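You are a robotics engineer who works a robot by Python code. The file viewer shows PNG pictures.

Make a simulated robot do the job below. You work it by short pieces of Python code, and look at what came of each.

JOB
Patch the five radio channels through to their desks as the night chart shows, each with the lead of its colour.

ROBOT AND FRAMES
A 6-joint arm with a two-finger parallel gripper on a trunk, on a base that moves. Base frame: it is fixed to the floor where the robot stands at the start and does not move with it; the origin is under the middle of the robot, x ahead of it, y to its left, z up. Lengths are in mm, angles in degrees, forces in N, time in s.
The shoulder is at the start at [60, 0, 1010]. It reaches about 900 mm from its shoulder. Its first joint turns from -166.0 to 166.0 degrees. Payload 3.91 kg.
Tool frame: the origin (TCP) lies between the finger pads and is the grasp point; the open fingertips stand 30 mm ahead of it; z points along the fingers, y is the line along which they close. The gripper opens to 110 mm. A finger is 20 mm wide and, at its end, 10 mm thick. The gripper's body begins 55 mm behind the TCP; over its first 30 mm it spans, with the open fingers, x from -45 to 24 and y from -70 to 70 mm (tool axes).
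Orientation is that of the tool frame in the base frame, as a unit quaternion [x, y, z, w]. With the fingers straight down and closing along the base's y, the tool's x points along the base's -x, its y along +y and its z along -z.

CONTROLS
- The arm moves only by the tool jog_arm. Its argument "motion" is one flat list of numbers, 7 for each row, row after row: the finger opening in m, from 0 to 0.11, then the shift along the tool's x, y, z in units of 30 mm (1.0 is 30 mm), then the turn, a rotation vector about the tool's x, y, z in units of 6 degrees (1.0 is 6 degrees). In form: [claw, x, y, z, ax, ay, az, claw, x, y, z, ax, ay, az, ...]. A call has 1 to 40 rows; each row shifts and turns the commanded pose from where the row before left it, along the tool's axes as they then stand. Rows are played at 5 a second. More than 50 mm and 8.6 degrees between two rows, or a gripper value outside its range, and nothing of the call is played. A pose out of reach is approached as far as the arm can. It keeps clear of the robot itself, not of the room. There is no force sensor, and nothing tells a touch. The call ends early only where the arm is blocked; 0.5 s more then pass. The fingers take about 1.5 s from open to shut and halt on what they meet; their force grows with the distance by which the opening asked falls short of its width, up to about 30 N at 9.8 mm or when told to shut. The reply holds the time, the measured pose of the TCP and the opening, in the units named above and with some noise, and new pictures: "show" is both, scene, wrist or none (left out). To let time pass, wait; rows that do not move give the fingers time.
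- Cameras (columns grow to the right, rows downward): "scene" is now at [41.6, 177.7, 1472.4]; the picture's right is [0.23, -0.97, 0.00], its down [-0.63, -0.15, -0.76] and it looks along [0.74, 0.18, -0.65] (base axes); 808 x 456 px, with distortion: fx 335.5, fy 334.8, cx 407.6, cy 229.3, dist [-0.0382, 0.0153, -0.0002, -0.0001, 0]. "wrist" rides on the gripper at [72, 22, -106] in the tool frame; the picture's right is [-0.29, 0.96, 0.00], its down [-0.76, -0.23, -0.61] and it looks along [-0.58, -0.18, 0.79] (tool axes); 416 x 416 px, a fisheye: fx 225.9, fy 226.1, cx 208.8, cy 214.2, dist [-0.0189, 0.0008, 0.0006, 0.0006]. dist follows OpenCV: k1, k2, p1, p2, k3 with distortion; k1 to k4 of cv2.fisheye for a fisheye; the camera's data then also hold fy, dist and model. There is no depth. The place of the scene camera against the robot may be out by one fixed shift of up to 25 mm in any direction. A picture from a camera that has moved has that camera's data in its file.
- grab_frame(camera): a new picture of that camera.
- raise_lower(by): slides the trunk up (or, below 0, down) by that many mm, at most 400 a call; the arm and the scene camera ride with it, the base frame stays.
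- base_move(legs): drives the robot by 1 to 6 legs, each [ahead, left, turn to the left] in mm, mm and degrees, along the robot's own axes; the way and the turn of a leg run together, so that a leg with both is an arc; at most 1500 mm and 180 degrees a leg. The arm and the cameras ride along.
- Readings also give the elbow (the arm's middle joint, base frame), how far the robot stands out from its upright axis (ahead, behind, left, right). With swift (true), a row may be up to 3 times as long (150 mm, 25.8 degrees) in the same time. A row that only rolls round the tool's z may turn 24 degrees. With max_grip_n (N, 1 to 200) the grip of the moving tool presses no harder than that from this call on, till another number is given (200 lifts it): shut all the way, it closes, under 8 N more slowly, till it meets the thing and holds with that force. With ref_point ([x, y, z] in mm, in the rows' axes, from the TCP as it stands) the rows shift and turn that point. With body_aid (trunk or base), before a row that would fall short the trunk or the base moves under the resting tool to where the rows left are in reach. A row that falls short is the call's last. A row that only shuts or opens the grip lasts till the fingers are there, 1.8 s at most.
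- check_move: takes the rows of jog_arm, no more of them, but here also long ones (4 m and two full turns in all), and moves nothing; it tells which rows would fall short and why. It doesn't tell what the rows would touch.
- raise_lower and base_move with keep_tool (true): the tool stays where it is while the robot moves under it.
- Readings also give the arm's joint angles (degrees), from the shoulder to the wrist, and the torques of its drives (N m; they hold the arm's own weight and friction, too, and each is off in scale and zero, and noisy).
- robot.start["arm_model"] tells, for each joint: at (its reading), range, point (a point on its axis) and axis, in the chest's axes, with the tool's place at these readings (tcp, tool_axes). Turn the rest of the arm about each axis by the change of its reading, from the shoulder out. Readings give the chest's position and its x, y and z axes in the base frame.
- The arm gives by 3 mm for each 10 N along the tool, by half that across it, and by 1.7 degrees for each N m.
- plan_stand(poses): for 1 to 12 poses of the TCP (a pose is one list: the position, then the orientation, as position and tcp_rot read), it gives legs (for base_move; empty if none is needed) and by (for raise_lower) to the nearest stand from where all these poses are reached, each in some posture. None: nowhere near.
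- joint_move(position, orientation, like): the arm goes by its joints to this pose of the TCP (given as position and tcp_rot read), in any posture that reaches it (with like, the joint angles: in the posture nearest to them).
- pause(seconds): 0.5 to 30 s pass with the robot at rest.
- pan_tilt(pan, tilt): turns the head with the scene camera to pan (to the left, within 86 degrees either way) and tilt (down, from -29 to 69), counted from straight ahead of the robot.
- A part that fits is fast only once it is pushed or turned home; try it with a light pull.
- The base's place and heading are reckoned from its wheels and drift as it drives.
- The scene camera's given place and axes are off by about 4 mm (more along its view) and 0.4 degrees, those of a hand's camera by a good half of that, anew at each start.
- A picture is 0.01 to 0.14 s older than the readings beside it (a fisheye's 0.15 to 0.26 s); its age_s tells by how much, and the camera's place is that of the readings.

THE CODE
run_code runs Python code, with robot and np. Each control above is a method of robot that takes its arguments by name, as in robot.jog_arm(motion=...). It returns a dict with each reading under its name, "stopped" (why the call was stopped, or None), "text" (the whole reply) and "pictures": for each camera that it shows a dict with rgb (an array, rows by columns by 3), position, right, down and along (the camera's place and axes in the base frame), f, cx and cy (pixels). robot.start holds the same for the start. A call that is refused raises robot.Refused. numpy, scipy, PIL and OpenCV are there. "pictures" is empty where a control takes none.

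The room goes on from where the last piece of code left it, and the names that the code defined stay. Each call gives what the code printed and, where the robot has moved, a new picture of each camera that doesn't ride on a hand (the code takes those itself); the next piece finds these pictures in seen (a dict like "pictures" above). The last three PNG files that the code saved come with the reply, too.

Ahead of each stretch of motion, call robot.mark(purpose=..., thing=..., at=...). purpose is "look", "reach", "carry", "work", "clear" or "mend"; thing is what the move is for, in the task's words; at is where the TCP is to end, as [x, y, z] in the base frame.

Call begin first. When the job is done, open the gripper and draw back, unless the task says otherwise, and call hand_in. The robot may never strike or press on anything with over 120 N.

Request:
begin()

```text
The code runs in /workdir/runs/start0.
t: 0.0
position: [324.9, -8.1, 1233.0]
tcp_rot: [0.0, 1.0, 0.0, 0.0]
finger_gap: 110.0
joint angles: [1.7, -5.5, 0.0, 78.7, 0.0, 106.8, -1.7]
joint torques: [-0.21, -3.92, 0.0, -6.92, 0.03, 0.04, 0.02]
elbow: [-2.5, 1.6, 1368.9]
trunk travel left (down, up): [-450.0, 140.0]
robot x, y, heading: [-2.7, -2.8, -0.1]
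stands out: [370.0, 296.0, 296.0, 296.0]
chest position: [-0.5, 1.3, 1010.1]
chest axes: [[1.0, 0.0, 0.0], [0.0, 1.0, -0.0004], [0.0, 0.0004, 1.0]]
head pan, tilt: [13.4, 40.6]
at 0 s; pictures: scene
```

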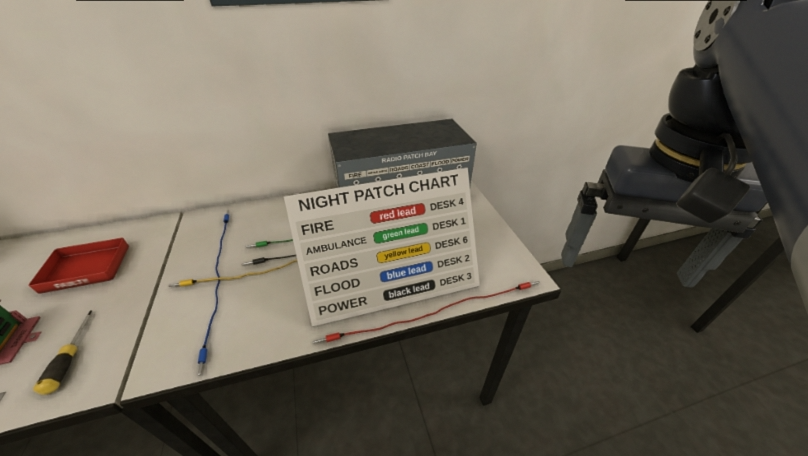

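```python
import numpy as np, cv2
from PIL import Image
s=robot.start
for k,v in s.items():
    if k!='pictures': print(k,':',v)
print({k:{kk:vv for kk,vv in v.items() if kk!='rgb'} for k,v in s['pictures'].items()})
im=s['pictures']['scene']['rgb']
Image.fromarray(im[100:400,150:580]).resize((1720,1200),Image.LANCZOS).save('a.png')
r=robot.grab_frame(camera='wrist')
print(r['text'])
Image.fromarray(r['pictures']['wrist']['rgb']).resize((832,832),Image.LANCZOS).save('w.png')
```

```text
stopped : None
text : t: 0.0
position: [324.9, -8.1, 1233.0]
tcp_rot: [0.0, 1.0, 0.0, 0.0]
finger_gap: 110.0
joint angles: [1.7, -5.5, 0.0, 78.7, 0.0, 106.8, -1.7]
joint torques: [-0.21, -3.92, 0.0, -6.92, 0.03, 0.04, 0.02]
elbow: [-2.5, 1.6, 1368.9]
trunk travel left (down, up): [-450.0, 140.0]
robot x, y, heading: [-2.7, -2.8, -0.1]
stands out: [370.0, 296.0, 296.0, 296.0]
chest position: [-0.5, 1.3, 1010.1]
chest axes: [[1.0, 0.0, 0.0], [0.0, 1.0, -0.0004], [0.0, 0.0004, 1.0]]
head pan, tilt: [13.4, 40.6]
t : 0.0
position : [324.9, -8.1, 1233.0]
tcp_rot : [0.0, 1.0, 0.0, 0.0]
finger_gap : 110.0
joint angles : [1.7, -5.5, 0.0, 78.7, 0.0, 106.8, -1.7]
joint torques : [-0.21, -3.92, 0.0, -6.92, 0.03, 0.04, 0.02]
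elbow : [-2.5, 1.6, 1368.9]
trunk travel left (down, up) : [-450.0, 140.0]
robot x, y, heading : [-2.7, -2.8, -0.1]
stands out : [370.0, 296.0, 296.0, 296.0]
chest position : [-0.5, 1.3, 1010.1]
chest axes : [[1.0, 0.0, 0.0], [0.0, 1.0, -0.0004], [0.0, 0.0004, 1.0]]
head pan, tilt : [13.4, 40.6]
arm_model : {'at': [1.66, -5.55, 0.0, 78.74, 0.0, 106.82, -1.66], 'range': [[-164.0, 164.0], [-84.0, 118.0], [0.0, 0.0], [2.0, 152.0], [-164.0, 164.0], [-115.0, 115.0], [-172.0, 172.0]], 'point': [[60.0, -0.4, -165.5], [60.0, -0.5, 0.2], [49.4, -0.2, 108.8], [-5.0, 1.3, 359.6], [106.5, -2.0, 361.9], [325.1, -8.3, 428.0], [325.1, -8.3, 358.0]], 'axis': [[0.0, 0.0004, -1.0], [0.029, 0.9996, 0.0004], [0.0, 0.0, 0.0], [0.029, 0.9996, 0.0004], [0.9569, -0.0279, 0.2892], [0.029, 0.9996, 0.0004], [-0.0001, 0.0004, -1.0]], 'slides': [False, False, False, False, False, False, False], 'tcp': [325.1, -8.2, 223.0], 'tool_axes': [[-1.0, 0.0, 0.0001], [0.0, 1.0, 0.0004], [-0.0001, 0.0004, -1.0]]}
{'scene': {'position': array([  41.6,  177.7, 1472.4]), 'right': array([ 2.313e-01, -9.729e-01,  4.000e-04]), 'down': array([-0.6334, -0.1509, -0.759 ]), 'along': array([ 0.7385,  0.1753, -0.6511]), 'f': 335.5, 'cx': 407.6, 'cy': 229.3, 'fy': 334.8, 'dist': array([-0.0382,  0.0153, -0.0002, -0.0001,  0.    ]), 'model': 'radial', 'age_s': 0.127}, 'wrist': {'position': array([ 253.1,   16.1, 1340.2]), 'right': array([ 0.2908,  0.9568, -0.001 ]), 'down': array([ 0.7599, -0.2304,  0.6078]), 'along': array([ 0.5813, -0.1775, -0.7941]), 'f': 225.9, 'cx': 208.8, 'cy': 214.2, 'fy': 226.1, 'dist': array([-0.0189,  0.0008,  0.0006,  0.0006]), 'model': 'fisheye', 'age_s': 0.247}}
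taken
at 0 s; pictures: a.png, w.png
```

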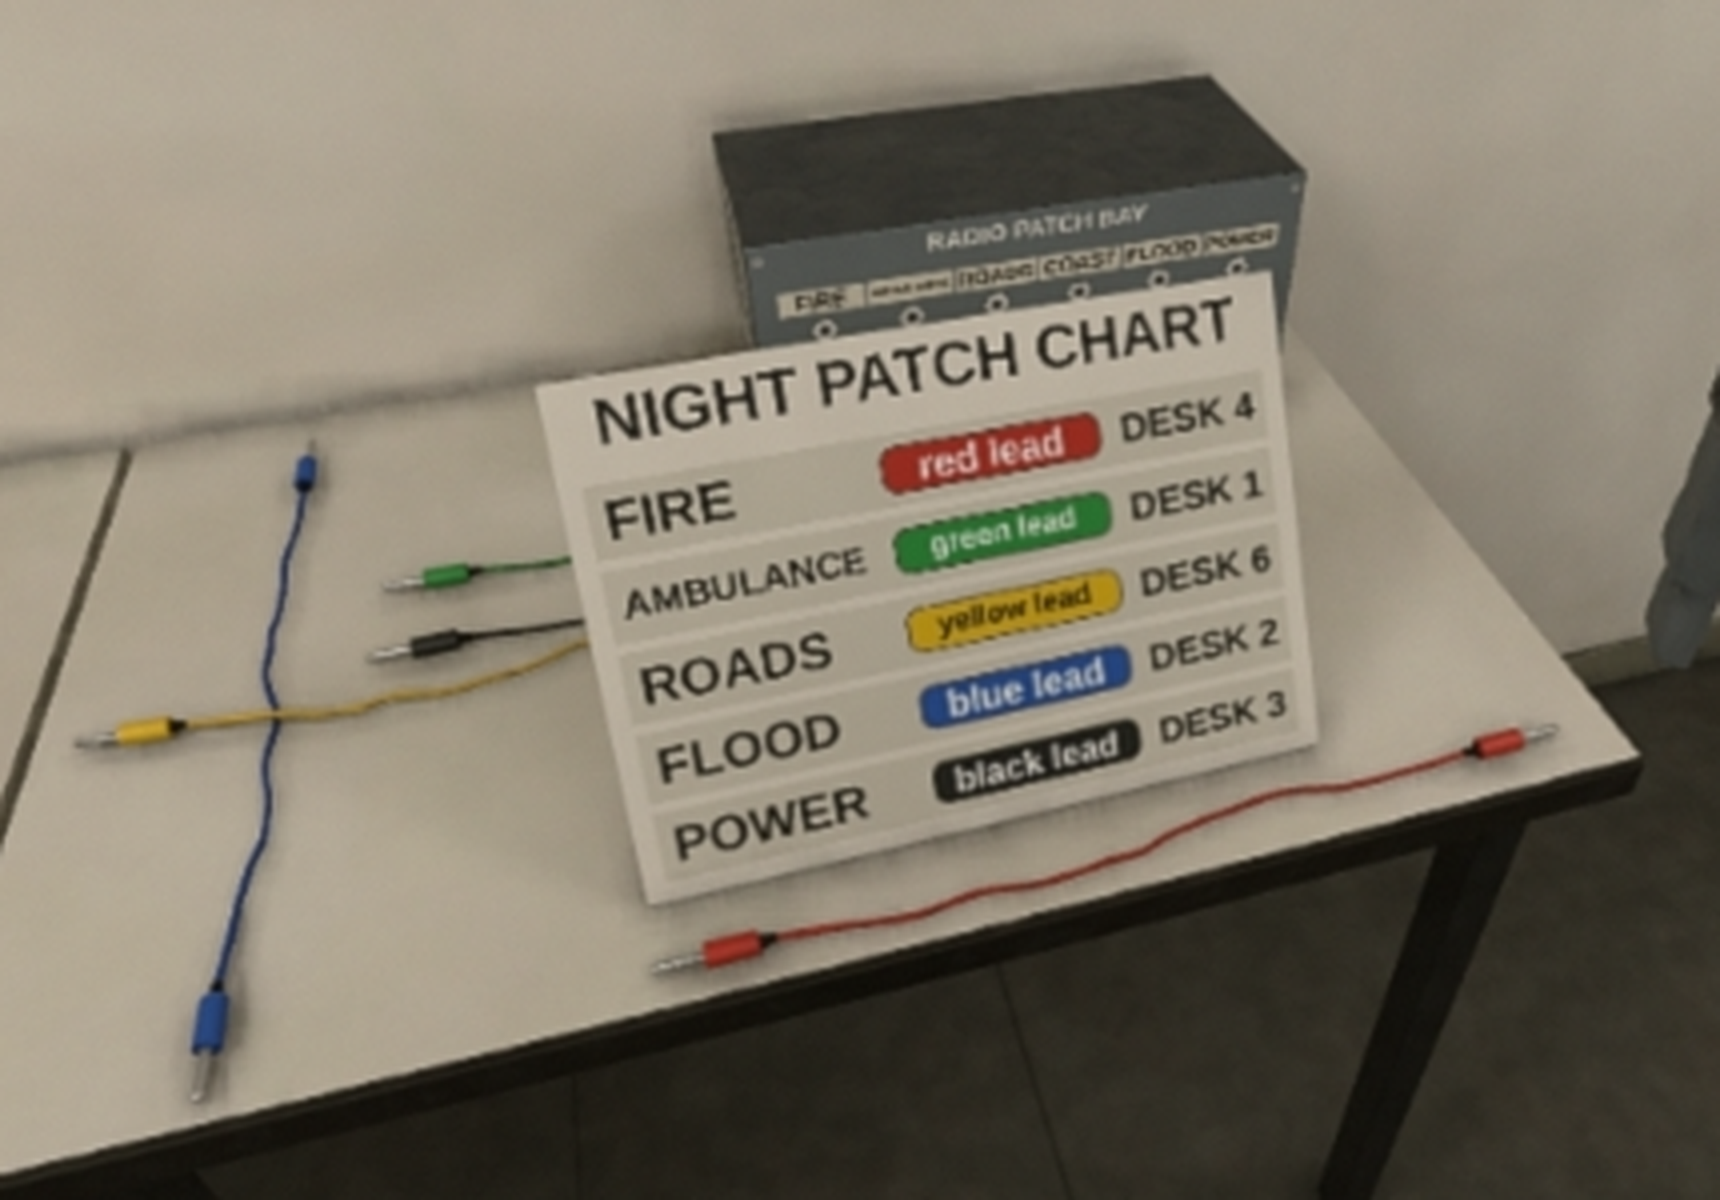

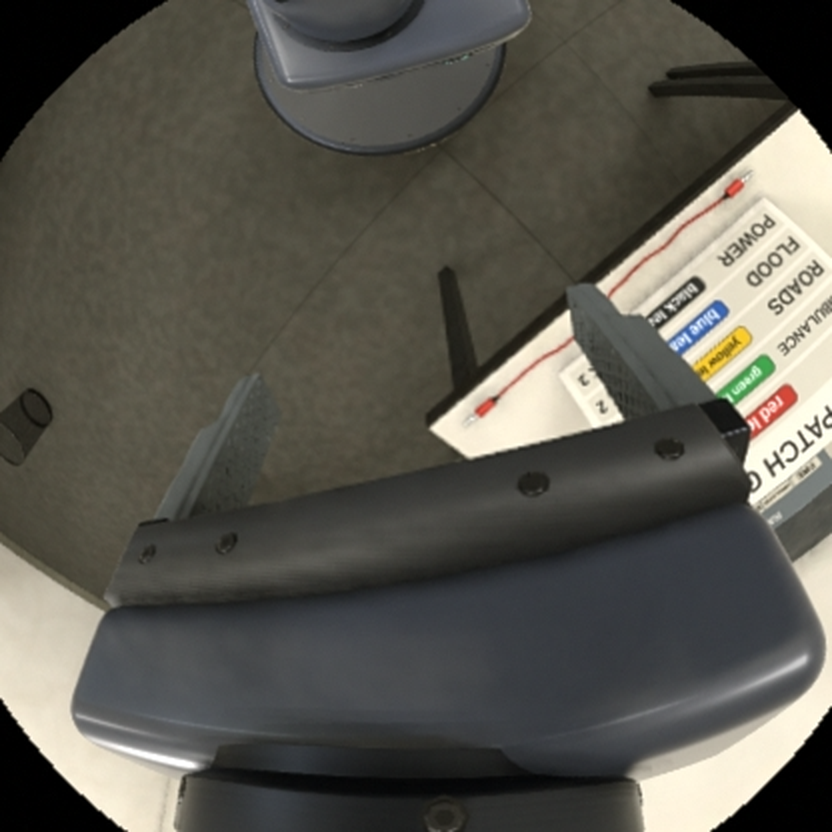

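```python
from scipy.spatial.transform import Rotation as Rot
from scipy.optimize import least_squares
np.set_printoptions(precision=2,suppress=True,linewidth=160)
def Kmat(p): return np.array([[p['f'],0,p['cx']],[0,p.get('fy',p['f']),p['cy']],[0,0,1.]])
def camR(p):
    M=np.array([p['right'],p['down'],p['along']],float).T
    u,_,vt=np.linalg.svd(M); return u@vt
def ray(p,uv):
    pt=np.array(uv,float).reshape(-1,1,2)
    if p['model']=='fisheye': n=cv2.fisheye.undistortPoints(pt,Kmat(p),np.array(p['dist'],float))
    else: n=cv2.undistortPoints(pt,Kmat(p),np.array(p['dist'],float))
    n=n.reshape(-1,2); d=np.c_[n,np.ones(len(n))]@camR(p).T
    d/=np.linalg.norm(d,axis=1)[:,None]
    return d[0] if np.ndim(uv)==1 else d
def proj(p,X):
    X0=np.array(X,float); Xc=(X0.reshape(-1,3)-p['position'])@camR(p)
    if p['model']=='fisheye':
        r=np.hypot(Xc[:,0],Xc[:,1]); th=np.arctan2(r,Xc[:,2]); k=p['dist']
        td=th*(1+k[0]*th**2+k[1]*th**4+k[2]*th**6+k[3]*th**8)
        uv=np.c_[p['f']*td*Xc[:,0]/np.maximum(r,1e-9)+p['cx'],p['fy']*td*Xc[:,1]/np.maximum(r,1e-9)+p['cy']]
    else:
        uv=cv2.projectPoints(Xc,np.zeros(3),np.zeros(3),Kmat(p),np.array(p['dist'],float))[0].reshape(-1,2)
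    return uv[0] if X0.ndim==1 else uv
def onz(p,uv,z):
    d=ray(p,uv); o=np.array(p['position'])
    t=(z-o[2])/d[...,2]
    return o+d*np.array(t)[...,None]
def tri(obs):
    A=np.zeros((3,3));b=np.zeros(3)
    for p,uv in obs:
        d=ray(p,uv);M=np.eye(3)-np.outer(d,d);A+=M;b+=M@p['position']
    X=np.linalg.solve(A,b)
    return X,[np.round(proj(p,X)-uv,1) for p,uv in obs]
def crop(p,x0,y0,x1,y1,k,name,pts=None):
    im=p['rgb'] if isinstance(p,dict) else p
    c=cv2.resize(im[y0:y1,x0:x1],None,fx=k,fy=k,interpolation=cv2.INTER_CUBIC)
    c=np.ascontiguousarray(c)
    if pts is not None:
        for u,v in pts:
            cv2.circle(c,(int(round((u-x0+.5)*k-.5)),int(round((v-y0+.5)*k-.5))),3,(255,0,255),-1)
    Image.fromarray(c).save(name)
S0=s['pictures']['scene'];W0=r['pictures']['wrist']
def a2s(u,v): return np.array([150+(u+.5)/4-.5,100+(v+.5)/4-.5])
def w2(u,v): return np.array([(u+.5)/2-.5,(v+.5)/2-.5])
for n,a,b in [('redL',(733,948),(735,187)),('redR',(1498,742),(486,407)),('corner',(1640,755),(429,426)),('chartBL',(648,903),(765,198)),('chartBR',(1318,741),(560,372))]:
    print(n,tri([(S0,a2s(*a)),(W0,w2(*b))]))
```

```text
redL (array([385.28, 422.36, 814.81]), [array([1.7, 4.9]), array([3. , 2.8])])
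redR (array([651.35,   7.85, 795.63]), [array([2. , 3.3]), array([2.5, 2.1])])
corner (array([655.52, -80.61, 802.19]), [array([2.7, 3.3]), array([2.9, 1.8])])
chartBL (array([405.05, 484.25, 808.05]), [array([1.2, 4.3]), array([2.5, 2.6])])
chartBR (array([614.23, 123.41, 807.75]), [array([1.6, 3.6]), array([2.5, 2.4])])
at 0 s; pictures: none, as the robot has not moved
```

```python
for z in (780,800):
  print('z',z)
  for n,a in [('redL',(733,948)),('redR',(1498,742)),('corner',(1640,755)),('edgeL',(0,1172)),('chartBL',(648,903)),('chartBR',(1318,741)),('blue1',(210,1020)),('blue2',(305,470)),('yel',(145,730)),('green',(446,576)),('black',(435,644)),('backL',(128,448)),('rightedge',(1290,320))]:
    print(n,onz(S0,a2s(*a),z))
crop(S0,0,0,808,456,2,'a.png')
crop(S0,320,110,490,200,9,'b.png')
```

```text
z 780
redL [414.48 443.98 780.  ]
redR [675.99   8.83 780.  ]
corner [685.92 -83.22 780.  ]
edgeL [203.46 758.9  780.  ]
chartBL [430.65 505.22 780.  ]
chartBR [649.48 126.19 780.  ]
blue1 [301.94 710.43 780.  ]
blue2 [746.97 969.59 780.  ]
yel [473.25 897.52 780.  ]
green [658.58 781.45 780.  ]
black [592.5 749.5 780. ]
backL [ 737.96 1139.21  780.  ]
rightedge [1170.23  190.83  780.  ]
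z 800
redL [403.71 436.29 800.  ]
redR [657.67  13.71 800.  ]
corner [667.31 -75.68 800.  ]
edgeL [198.78 742.11 800.  ]
chartBL [419.42 495.76 800.  ]
chartBR [631.92 127.68 800.  ]
blue1 [294.42 695.04 800.  ]
blue2 [726.59 946.72 800.  ]
yel [460.78 876.72 800.  ]
green [640.76 764.01 800.  ]
black [576.59 732.99 800.  ]
backL [ 717.85 1111.44  800.  ]
rightedge [1137.63  190.45  800.  ]
at 0 s; pictures: a.png, b.png
```

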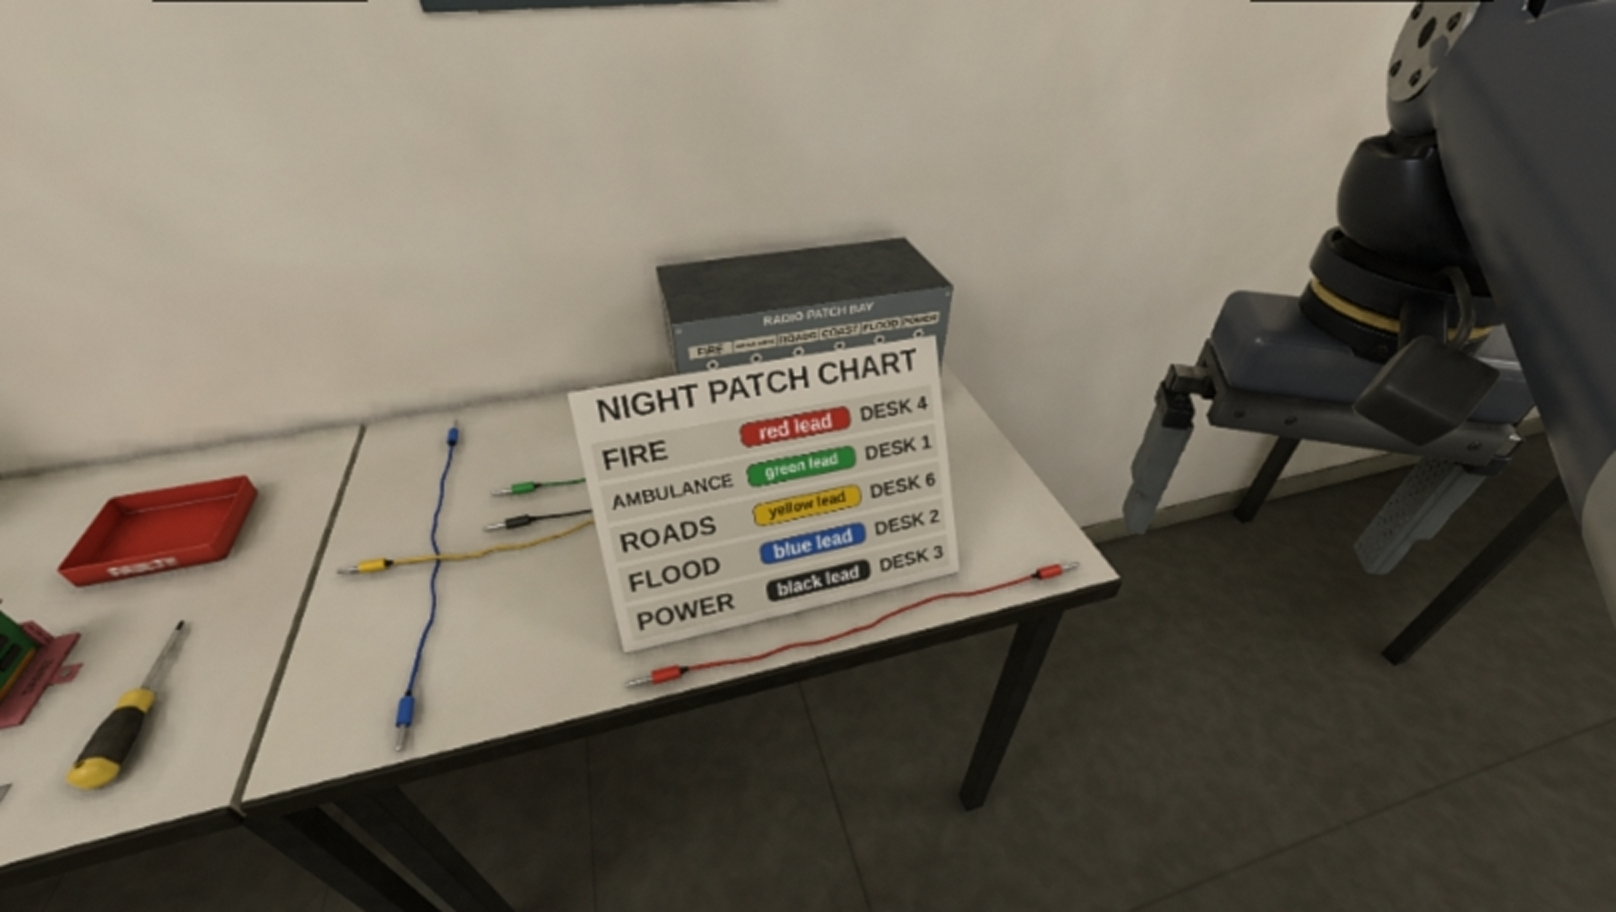

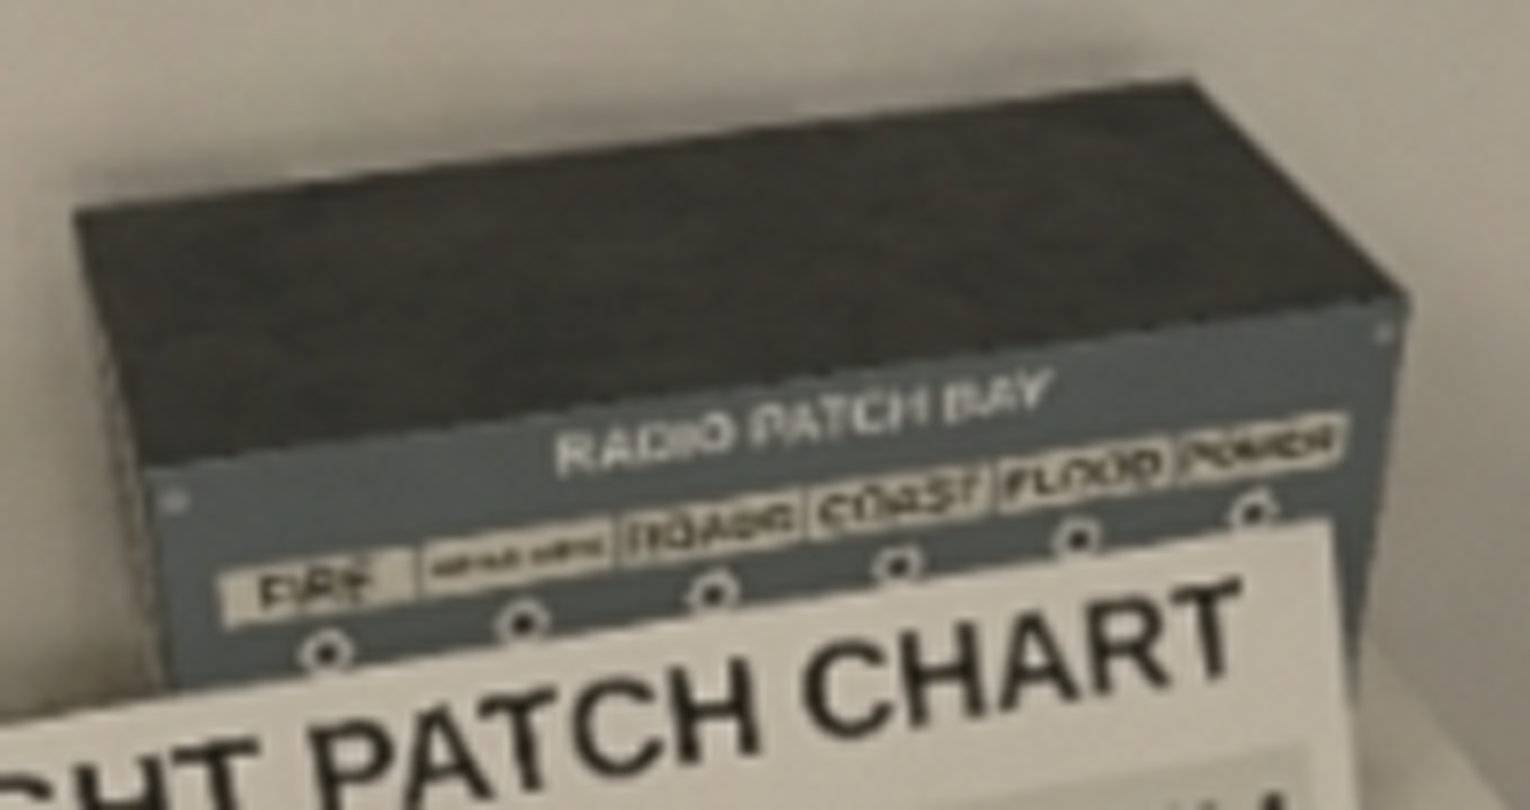

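```python
robot.mark(purpose='reach',thing='patch bay and leads on the table',at=[462,188,1373])
r1=robot.raise_lower(by=140)
print(r1['text'])
S1=robot.grab_frame(camera='scene')['pictures']['scene']
W1=robot.grab_frame(camera='wrist')['pictures']['wrist']
r2=robot.base_move(legs=[[140,200,0]])
print(r2['text'])
S2=r2['pictures']['scene']
crop(S1,0,0,808,456,2,'a.png')
crop(S2,0,0,808,456,2,'b.png')
```

```text
t: 2.3
position: [324.6, -7.8, 1372.0]
tcp_rot: [0.0, 1.0, -0.001, 0.0]
finger_gap: 110.0
joint angles: [1.7, -5.6, 0.0, 78.8, 0.0, 106.8, -1.7]
joint torques: [0.14, -3.63, -0.01, -7.33, 0.08, 0.1, -0.06]
elbow: [-2.7, 1.8, 1509.4]
trunk travel left (down, up): [-590.0, 0.0]
robot x, y, heading: [-2.7, -2.8, -0.1]
stands out: [370.0, 296.0, 296.0, 296.0]
chest position: [0.2, 0.0, 1149.4]
chest axes: [[1.0, 0.0, 0.0], [0.0, 1.0, -0.0005], [0.0, 0.0005, 1.0]]
head pan, tilt: [13.4, 40.6]
t: 4.3
position: [465.4, 195.8, 1372.5]
tcp_rot: [-0.002, 1.0, -0.001, 0.001]
finger_gap: 110.0
joint angles: [1.6, -5.5, 0.0, 78.7, 0.0, 106.8, -1.7]
joint torques: [-0.19, -4.41, -0.25, -7.11, 0.0, 0.01, -0.03]
elbow: [135.3, 205.3, 1511.9]
trunk travel left (down, up): [-590.0, 0.0]
robot x, y, heading: [138.9, 202.5, 0.3]
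stands out: [370.0, 296.0, 296.0, 296.0]
chest position: [140.1, 204.1, 1149.5]
chest axes: [[1.0, 0.004, -0.0001], [-0.004, 1.0, -0.0006], [0.0001, 0.0006, 1.0]]
head pan, tilt: [13.4, 40.6]
at 4 s; pictures: scene, a.png, b.png
```

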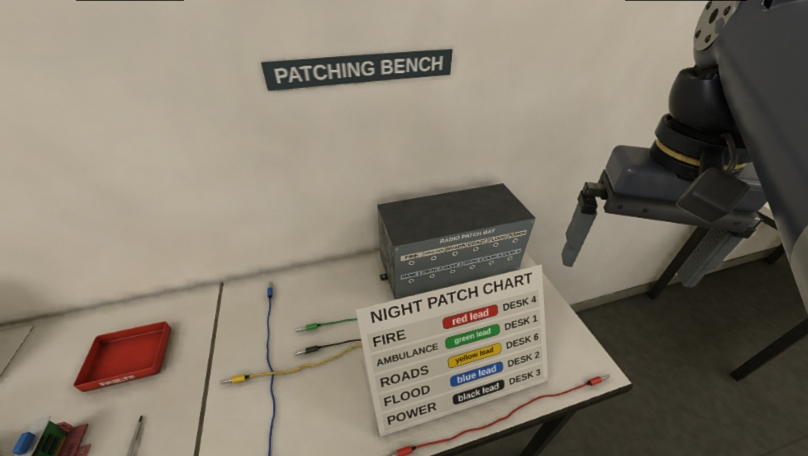

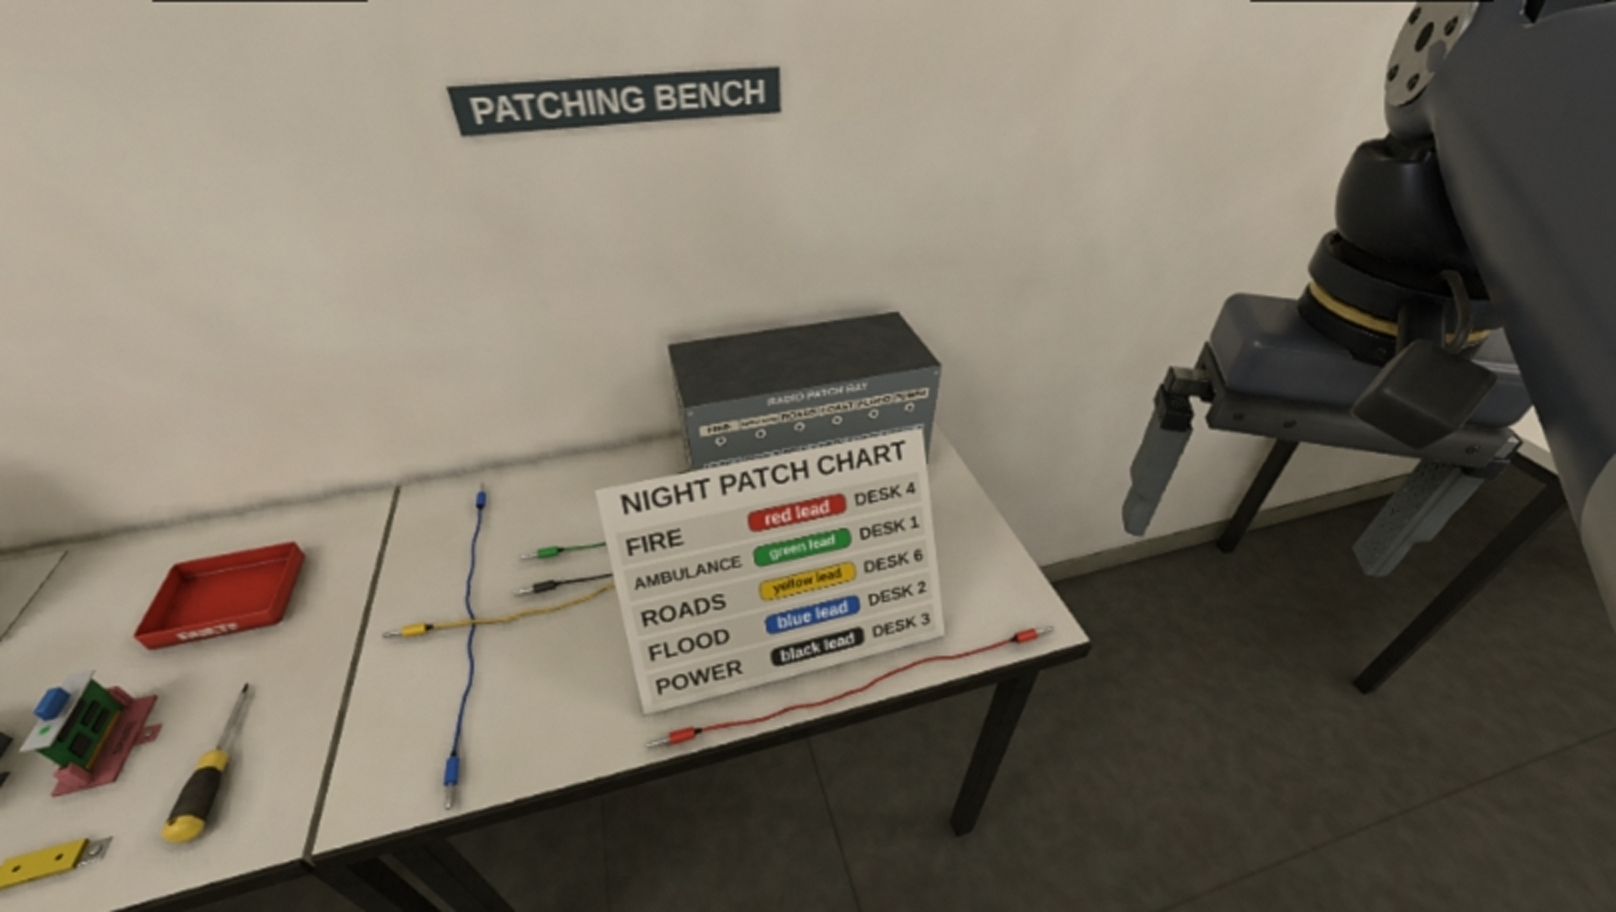

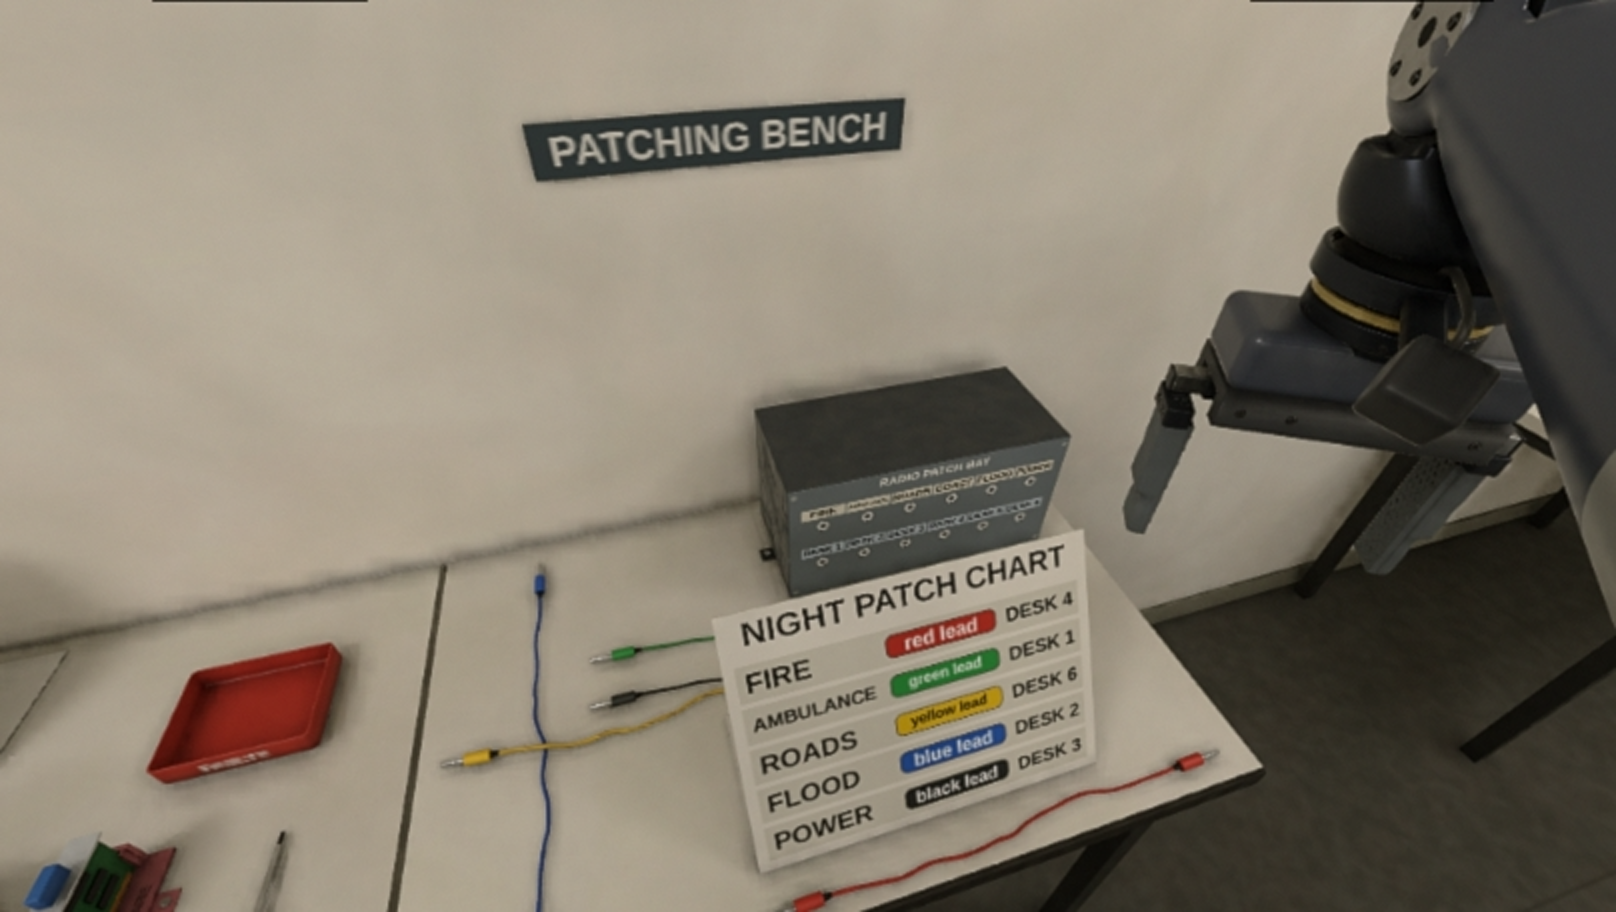

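```python
def avg(cam,n=6):
    ps=[robot.grab_frame(camera=cam)['pictures'][cam] for i in range(n)]
    p=dict(ps[-1]); p['rgb']=np.mean([q['rgb'].astype(float) for q in ps],0).round().astype(np.uint8)
    for k in ('position','right','down','along'): p[k]=np.mean([q[k] for q in ps],0)
    p['sd']=np.std([q['position'] for q in ps],0)
    return p
S2=avg('scene',8);print(S2['sd']);W2=avg('wrist',4);print(W2['sd'])
crop(S2,370,175,550,310,9,'a.png')
crop(W2,0,0,416,416,3,'w.png')
P={'chTL':[(568,393),(597,490),(712,619)],'chTR':[(937,336),(922,428),(1083,530)],'chBL':[(623,651),(646,714),(761,871)],'chBR':[(959,570),(944,636),(1096,762)],
'bayBackL':[(656,266),(668,345),(755,409)],'bayBackR':[(905,238),(897,312),(1005,367)],'bayFR':[(952,286),(941,365),(1070,435)],'bayFL':[(672,324),(684,408),(787,494)],
'FIRE':[(713,365),(720,440),(823,525)],'POWER':[(918,334),(909,407),(1030,481)],'corner':[(1120,578),(1088,642),(1265,769)],'redR':[(1049,571),(1026,636),(1188,762)],'yel':[(372,565),(414,630),(478,758)],'blue2':[(453,435),(481,499),(540,584)],'green':[(523,488),(547,552),(623,654)],'black':[(517,522),(543,587),(623,698)]}
T={}
for n,l in P.items():
    X,e=tri([(p,w2(*uv)) for p,uv in zip((S0,S1,S2),l)]);T[n]=X;print(n,X,e)
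```

```text
[0. 0. 0.]
[0. 0. 0.]
chTL [ 548.24  570.35 1061.89] [array([-0.7,  0.9]), array([-1.1,  0.1]), array([ 2. , -1.2])]
chTR [ 768.16  202.85 1055.2 ] [array([-1.6,  1. ]), array([0.1, 0.3]), array([ 1.7, -1.2])]
chBL [417.42 495.61 800.22] [array([0. , 0.8]), array([-1.1, -0.2]), array([ 1.2, -0.8])]
chBR [630.35 129.35 797.41] [array([-1. ,  1.1]), array([-0.2, -0.4]), array([ 1.3, -0.7])]
bayBackL [ 953.4   656.19 1015.06] [array([-0.8,  1. ]), array([-0.5, -0.2]), array([ 1.4, -0.8])]
bayBackR [1180.38  291.81 1004.14] [array([-1.1,  1. ]), array([-0.1, -0.1]), array([ 1.3, -0.9])]
bayFR [1013.64  195.32 1004.89] [array([-0.5,  0.8]), array([-0.4, -0.1]), array([ 1.1, -0.7])]
bayFL [ 788.01  560.33 1014.25] [array([-1.1,  1. ]), array([-0.6,  0.1]), array([ 1.8, -1.2])]
FIRE [816.48 519.46 936.99] [array([-1.1,  0.7]), array([-0.1,  0.2]), array([ 1.3, -1. ])]
POWER [982.07 237.76 932.91] [array([-0.8,  0.8]), array([-0.2,  0. ]), array([ 1.1, -0.8])]
corner [668.96 -74.82 793.9 ] [array([-1.2,  0.6]), array([ 0.3, -0.2]), array([ 1. , -0.3])]
redR [660.49  13.99 791.46] [array([-1. ,  1.2]), array([-0.5, -0.1]), array([ 1.7, -1. ])]
yel [449.41 862.95 814.29] [array([-0.9,  0.5]), array([-0.5,  0.1]), array([ 1.5, -0.8])]
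blue2 [711.7  933.49 811.07] [array([-0.9,  0.6]), array([-0.7,  0.1]), array([ 1.7, -0.8])]
green [632.32 759.68 806.27] [array([-1. ,  0.5]), array([-0.4,  0.4]), array([ 1.5, -1. ])]
black [571.86 732.43 801.8 ] [array([-0.8,  0.6]), array([-0.4, -0.1]), array([ 1.3, -0.7])]
at 4 s; pictures: a.png, w.png
```

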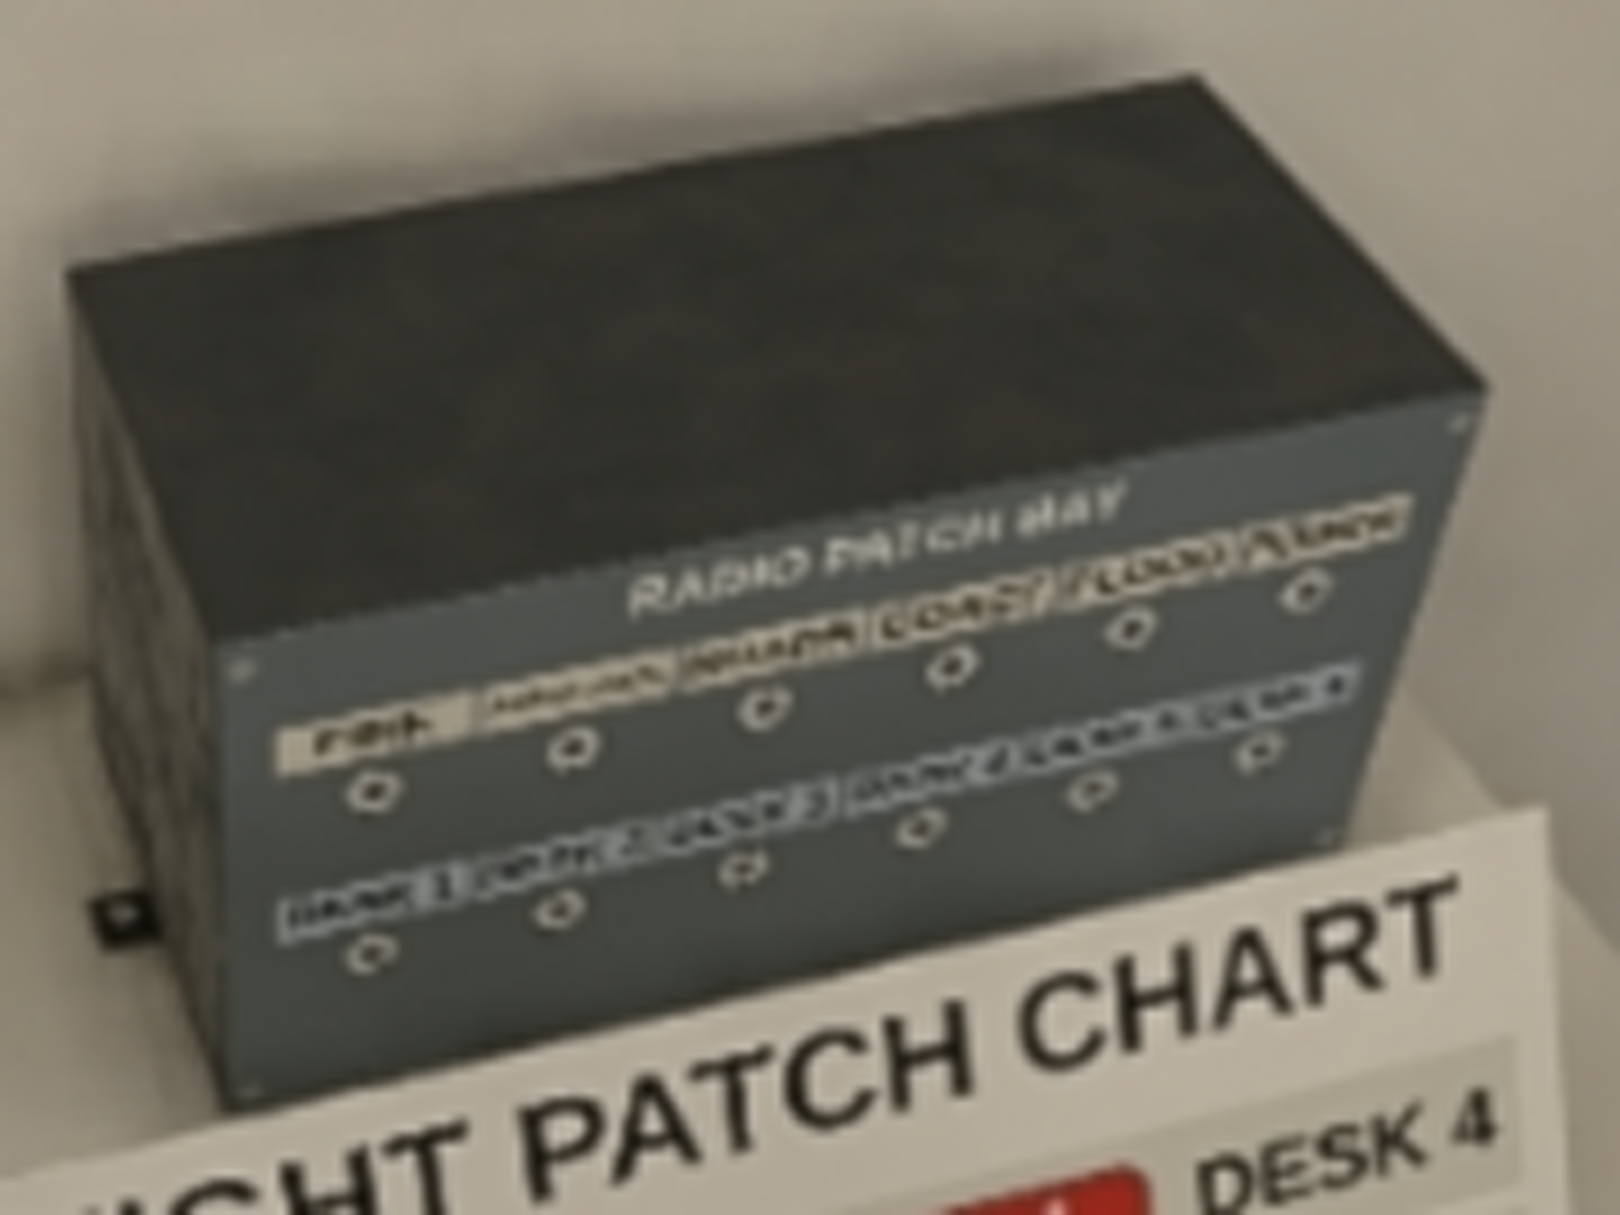

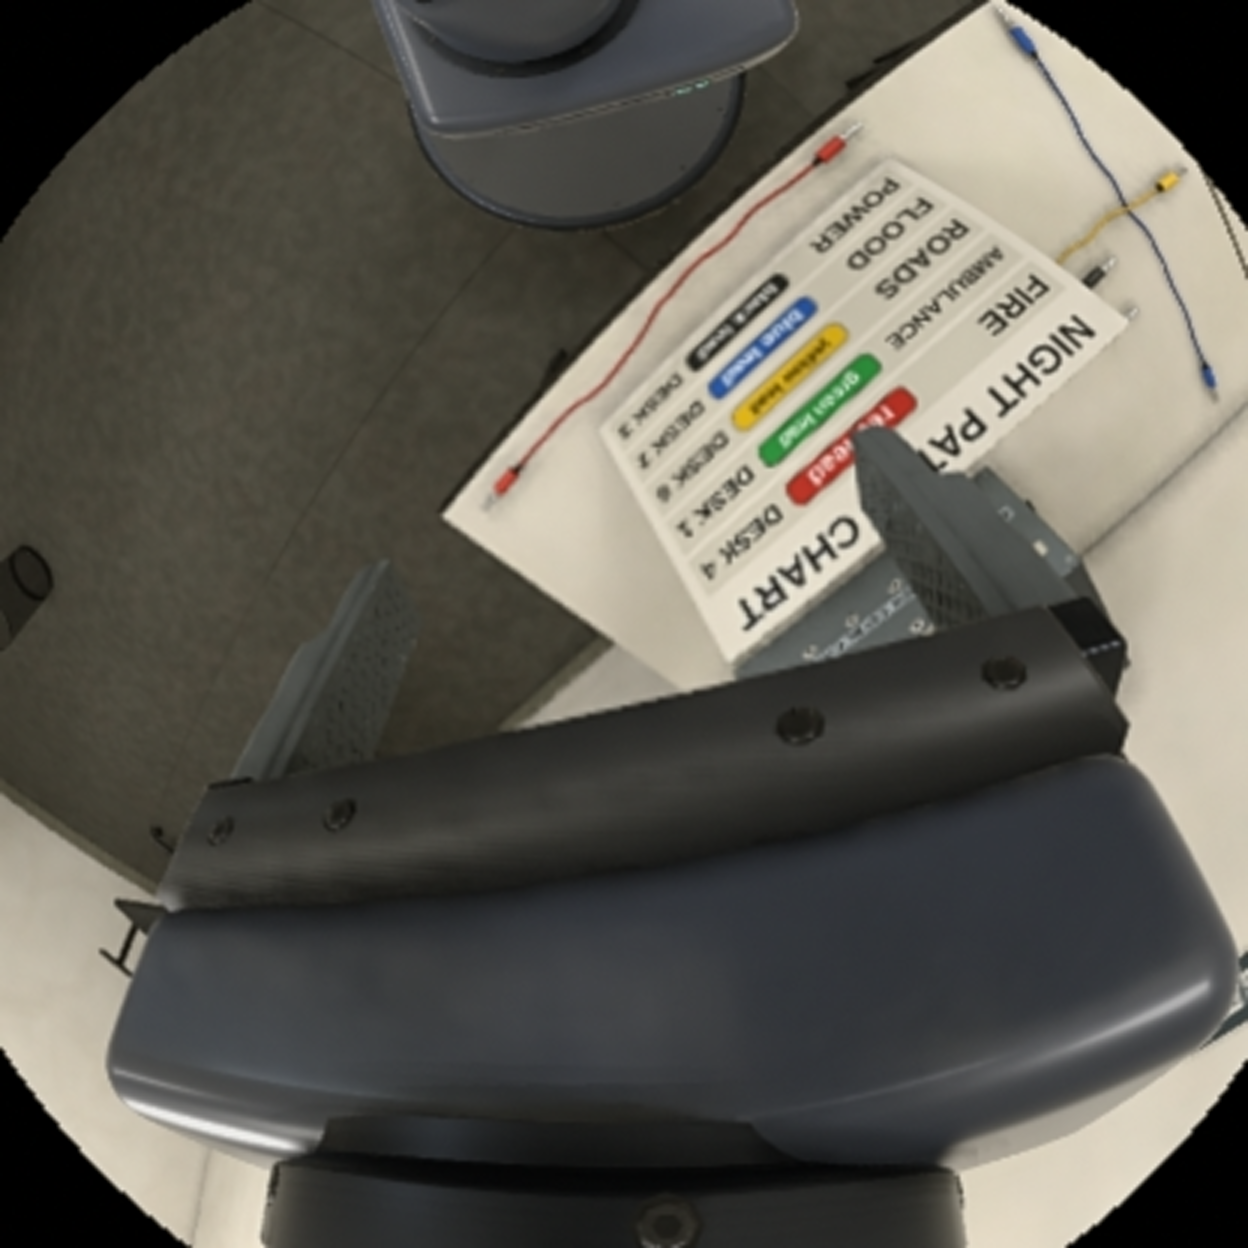

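```python
from scipy.spatial.transform import Slerp
AM=robot.start['arm_model']
JI=[0,1,3,4,5,6]
def fk(q,full=False):
    Tm=np.eye(4);Ts=[]
    for i in range(7):
        ax=np.array(AM['axis'][i]);pt=np.array(AM['point'][i])
        if np.linalg.norm(ax)>0:
            Rm=Rot.from_rotvec(ax/np.linalg.norm(ax)*np.radians(q[i]-AM['at'][i])).as_matrix()
            A=np.eye(4);A[:3,:3]=Rm;A[:3,3]=pt-Rm@pt;Tm=Tm@A
        Ts.append(Tm.copy())
    p=Tm[:3,:3]@AM['tcp']+Tm[:3,3];Rt=Tm[:3,:3]@np.array(AM['tool_axes']).T
    if full: return p,Rt,[Ts[i][:3,:3]@AM['point'][i]+Ts[i][:3,3] for i in range(7)],Ts
    return p,Rt
ST=r2
def chest(st=None):
    st=st or ST
    return np.array(st['chest position']),np.array(st['chest axes']).T
def ik(p,Rm,q0=None,ch=None):
    c,Rc=ch or chest();q0=np.array(ST['joint angles'] if q0 is None else q0,float)
    pl=Rc.T@(np.array(p)-c);Rl=Rc.T@Rm
    def f(x):
        q=q0.copy();q[JI]=x;a,b=fk(q)
        return np.r_[a-pl,200*Rot.from_matrix(b@Rl.T).as_rotvec()]
    s_=least_squares(f,q0[JI]);q=q0.copy();q[JI]=s_.x
    return q,np.linalg.norm(s_.fun)
YAW=29.8;O=np.array([667.,-76,0])
def RT(): return Rot.from_euler('z',YAW,degrees=True).as_matrix()
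def B(u,v,z): return O+RT()@np.array([u,v,z],float)
def U(X): return (np.array(X,float)-O)@RT()
def ori(yaw,tilt,roll=0):
    # yaw: table-frame direction of the plug tip; tilt: fingers lean toward it; roll about the plug axis
    R0=np.diag([-1.,1,-1])
    return RT()@Rot.from_euler('z',yaw,degrees=True).as_matrix()@Rot.from_euler('x',roll,degrees=True).as_matrix()@Rot.from_euler('y',-tilt,degrees=True).as_matrix()@R0
def pose(st=None):
    st=st or ST
    return np.array(st['position'],float),Rot.from_quat(st['tcp_rot']).as_matrix()
def mkpath(p0,R0,g0,wps,step=40,astep=7,blend=3,ease=True):
    # wps: (pos,R,grip_mm[,step]) ; returns list of (p,R,g), corners rounded, speed eased at the ends
    Ps=[np.array(p0,float)];Rs=[R0];Gs=[g0];ts=[0]
    for w in wps:
        st_=w[3] if len(w)>3 else step
        d=np.linalg.norm(w[0]-Ps[-1]);a=np.degrees(Rot.from_matrix(Rs[-1].T@w[1]).magnitude())
        ts.append(ts[-1]+max(d/st_,a/astep,0.3));Ps.append(np.array(w[0],float));Rs.append(w[1]);Gs.append(w[2])
    ts=np.array(ts);Ps=np.array(Ps);sl=Slerp(ts,Rot.from_matrix(np.array(Rs)))
    n=int(np.ceil(ts[-1]+blend-1e-6));out=[]
    sc=(ts[-1]+blend)/n
    for k in range(1,n+1):
        tt=np.clip(k*sc-np.linspace(0,blend,15),0,ts[-1])
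        p=np.array([np.interp(tt,ts,Ps[:,j]).mean() for j in range(3)])
        out.append((p,sl(tt).mean().as_matrix(),float(np.interp(tt,ts,Gs).mean())))
    return out
def torows(p0,R0,path):
    rows=[];p=p0;Rm=R0
    for q,Rq,g in path:
        d=Rm.T@(q-p)/30;w=Rot.from_matrix(Rm.T@Rq).as_rotvec(degrees=True)/6
        rows.append([min(max(g/1000,0),0.11),*d,*w]);p=q;Rm=Rq
    return rows
print(fk(ST['joint angles'])[0]+chest()[0],ST['position'])
p0,R0=pose()
wp=[(B(300,470,1230),ori(0,0),90)]
path=mkpath(p0,R0,110,wp)
rows=torows(p0,R0,path);print(len(rows));print(np.array(rows))
print(robot.check_move(motion=[float(x) for r_ in rows for x in r_])['text'])
for w in (B(300,470,1230),B(330,740,1150)):
    print(ik(w,ori(0,0)))
```

```text
[ 465.57  196.17 1372.5 ] [465.4, 195.8, 1372.5]
13
[[ 0.11 -0.14  0.18  0.09 -0.    0.   -0.09]
 [ 0.11 -0.38  0.47  0.23 -0.    0.   -0.24]
 [ 0.11 -0.64  0.74  0.38 -0.    0.   -0.4 ]
 [ 0.11 -0.84  0.89  0.48 -0.    0.   -0.49]
 [ 0.1  -0.88  0.85  0.48 -0.    0.   -0.5 ]
 [ 0.1  -0.93  0.8   0.48 -0.    0.   -0.5 ]
 [ 0.1  -0.97  0.75  0.48 -0.    0.   -0.5 ]
 [ 0.1  -1.    0.7   0.48 -0.    0.   -0.5 ]
 [ 0.09 -1.04  0.65  0.48 -0.    0.   -0.5 ]
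 [ 0.09 -1.07  0.59  0.48 -0.    0.   -0.49]
 [ 0.09 -0.88  0.43  0.38 -0.    0.   -0.4 ]
 [ 0.09 -0.55  0.24  0.23 -0.    0.   -0.24]
 [ 0.09 -0.21  0.09  0.09 -0.    0.   -0.09]]
every row is in reach
(array([-29.07,  43.49,   0.  ,  41.28,   0.01,  95.22,  -0.5 ]), np.float64(2.6476121691274605e-13))
(array([-53.55,  64.53,   0.  ,  16.64,   0.  ,  98.82,  23.98]), np.float64(2.0895075731963204e-13))
at 4 s; pictures: scene
```

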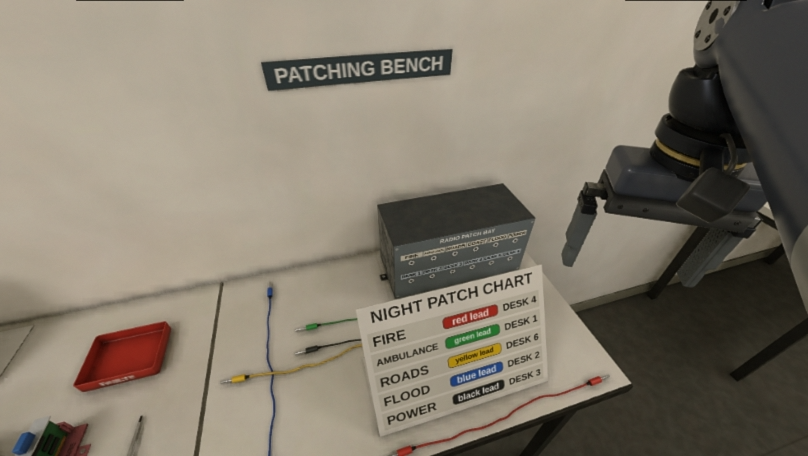

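```python
GR=110.
LOG=[]
def play(rows,**kw):
    global ST,GR
    for i in range(0,len(rows),40):
        r_=robot.jog_arm(motion=[float(x) for q in rows[i:i+40] for x in q],**kw)
        ST=r_;GR=rows[min(i+39,len(rows)-1)][0]*1000
        if r_['stopped']: print('STOPPED',r_['stopped']);print(r_['text']);break
    LOG.append({k:v for k,v in ST.items() if k not in('pictures','text')})
    return r_
def go(wps,step=40,astep=7,blend=3,start=None,**kw):
    p0,R0=start or pose()
    path=mkpath(p0,R0,GR,wps,step,astep,blend)
    r_=play(torows(p0,R0,path),**kw)
    p,Rm=pose()
    print('t',ST['t'],'U',U(p),'err',(p-wps[-1][0])@RT(),'rot err',Rot.from_matrix(wps[-1][1].T@Rm).as_rotvec(degrees=True),'gap',ST['finger_gap'],'q',ST['joint angles'],'chest',ST['chest position'])
    return r_
tg=B(350,420,1170)
robot.mark(purpose='look',thing='plugs and sockets behind the night chart',at=list(tg))
go([(tg,ori(0,0),40)])
W3=avg('wrist',4);S3=avg('scene',4)
crop(W3,0,0,416,416,3,'w.png')
crop(S3,0,0,808,456,2,'a.png')
```

```text
t 8.4 U [ 349.49  419.48 1169.9 ] err [-0.51 -0.52 -0.1 ] rot err [0.02 0.36 0.37] gap 40.9 q [-24.5, 54.9, 0.0, 31.2, 0.0, 94.0, -4.7] chest [141.0, 203.8, 1149.1]
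at 8 s; pictures: scene, w.png, a.png
```

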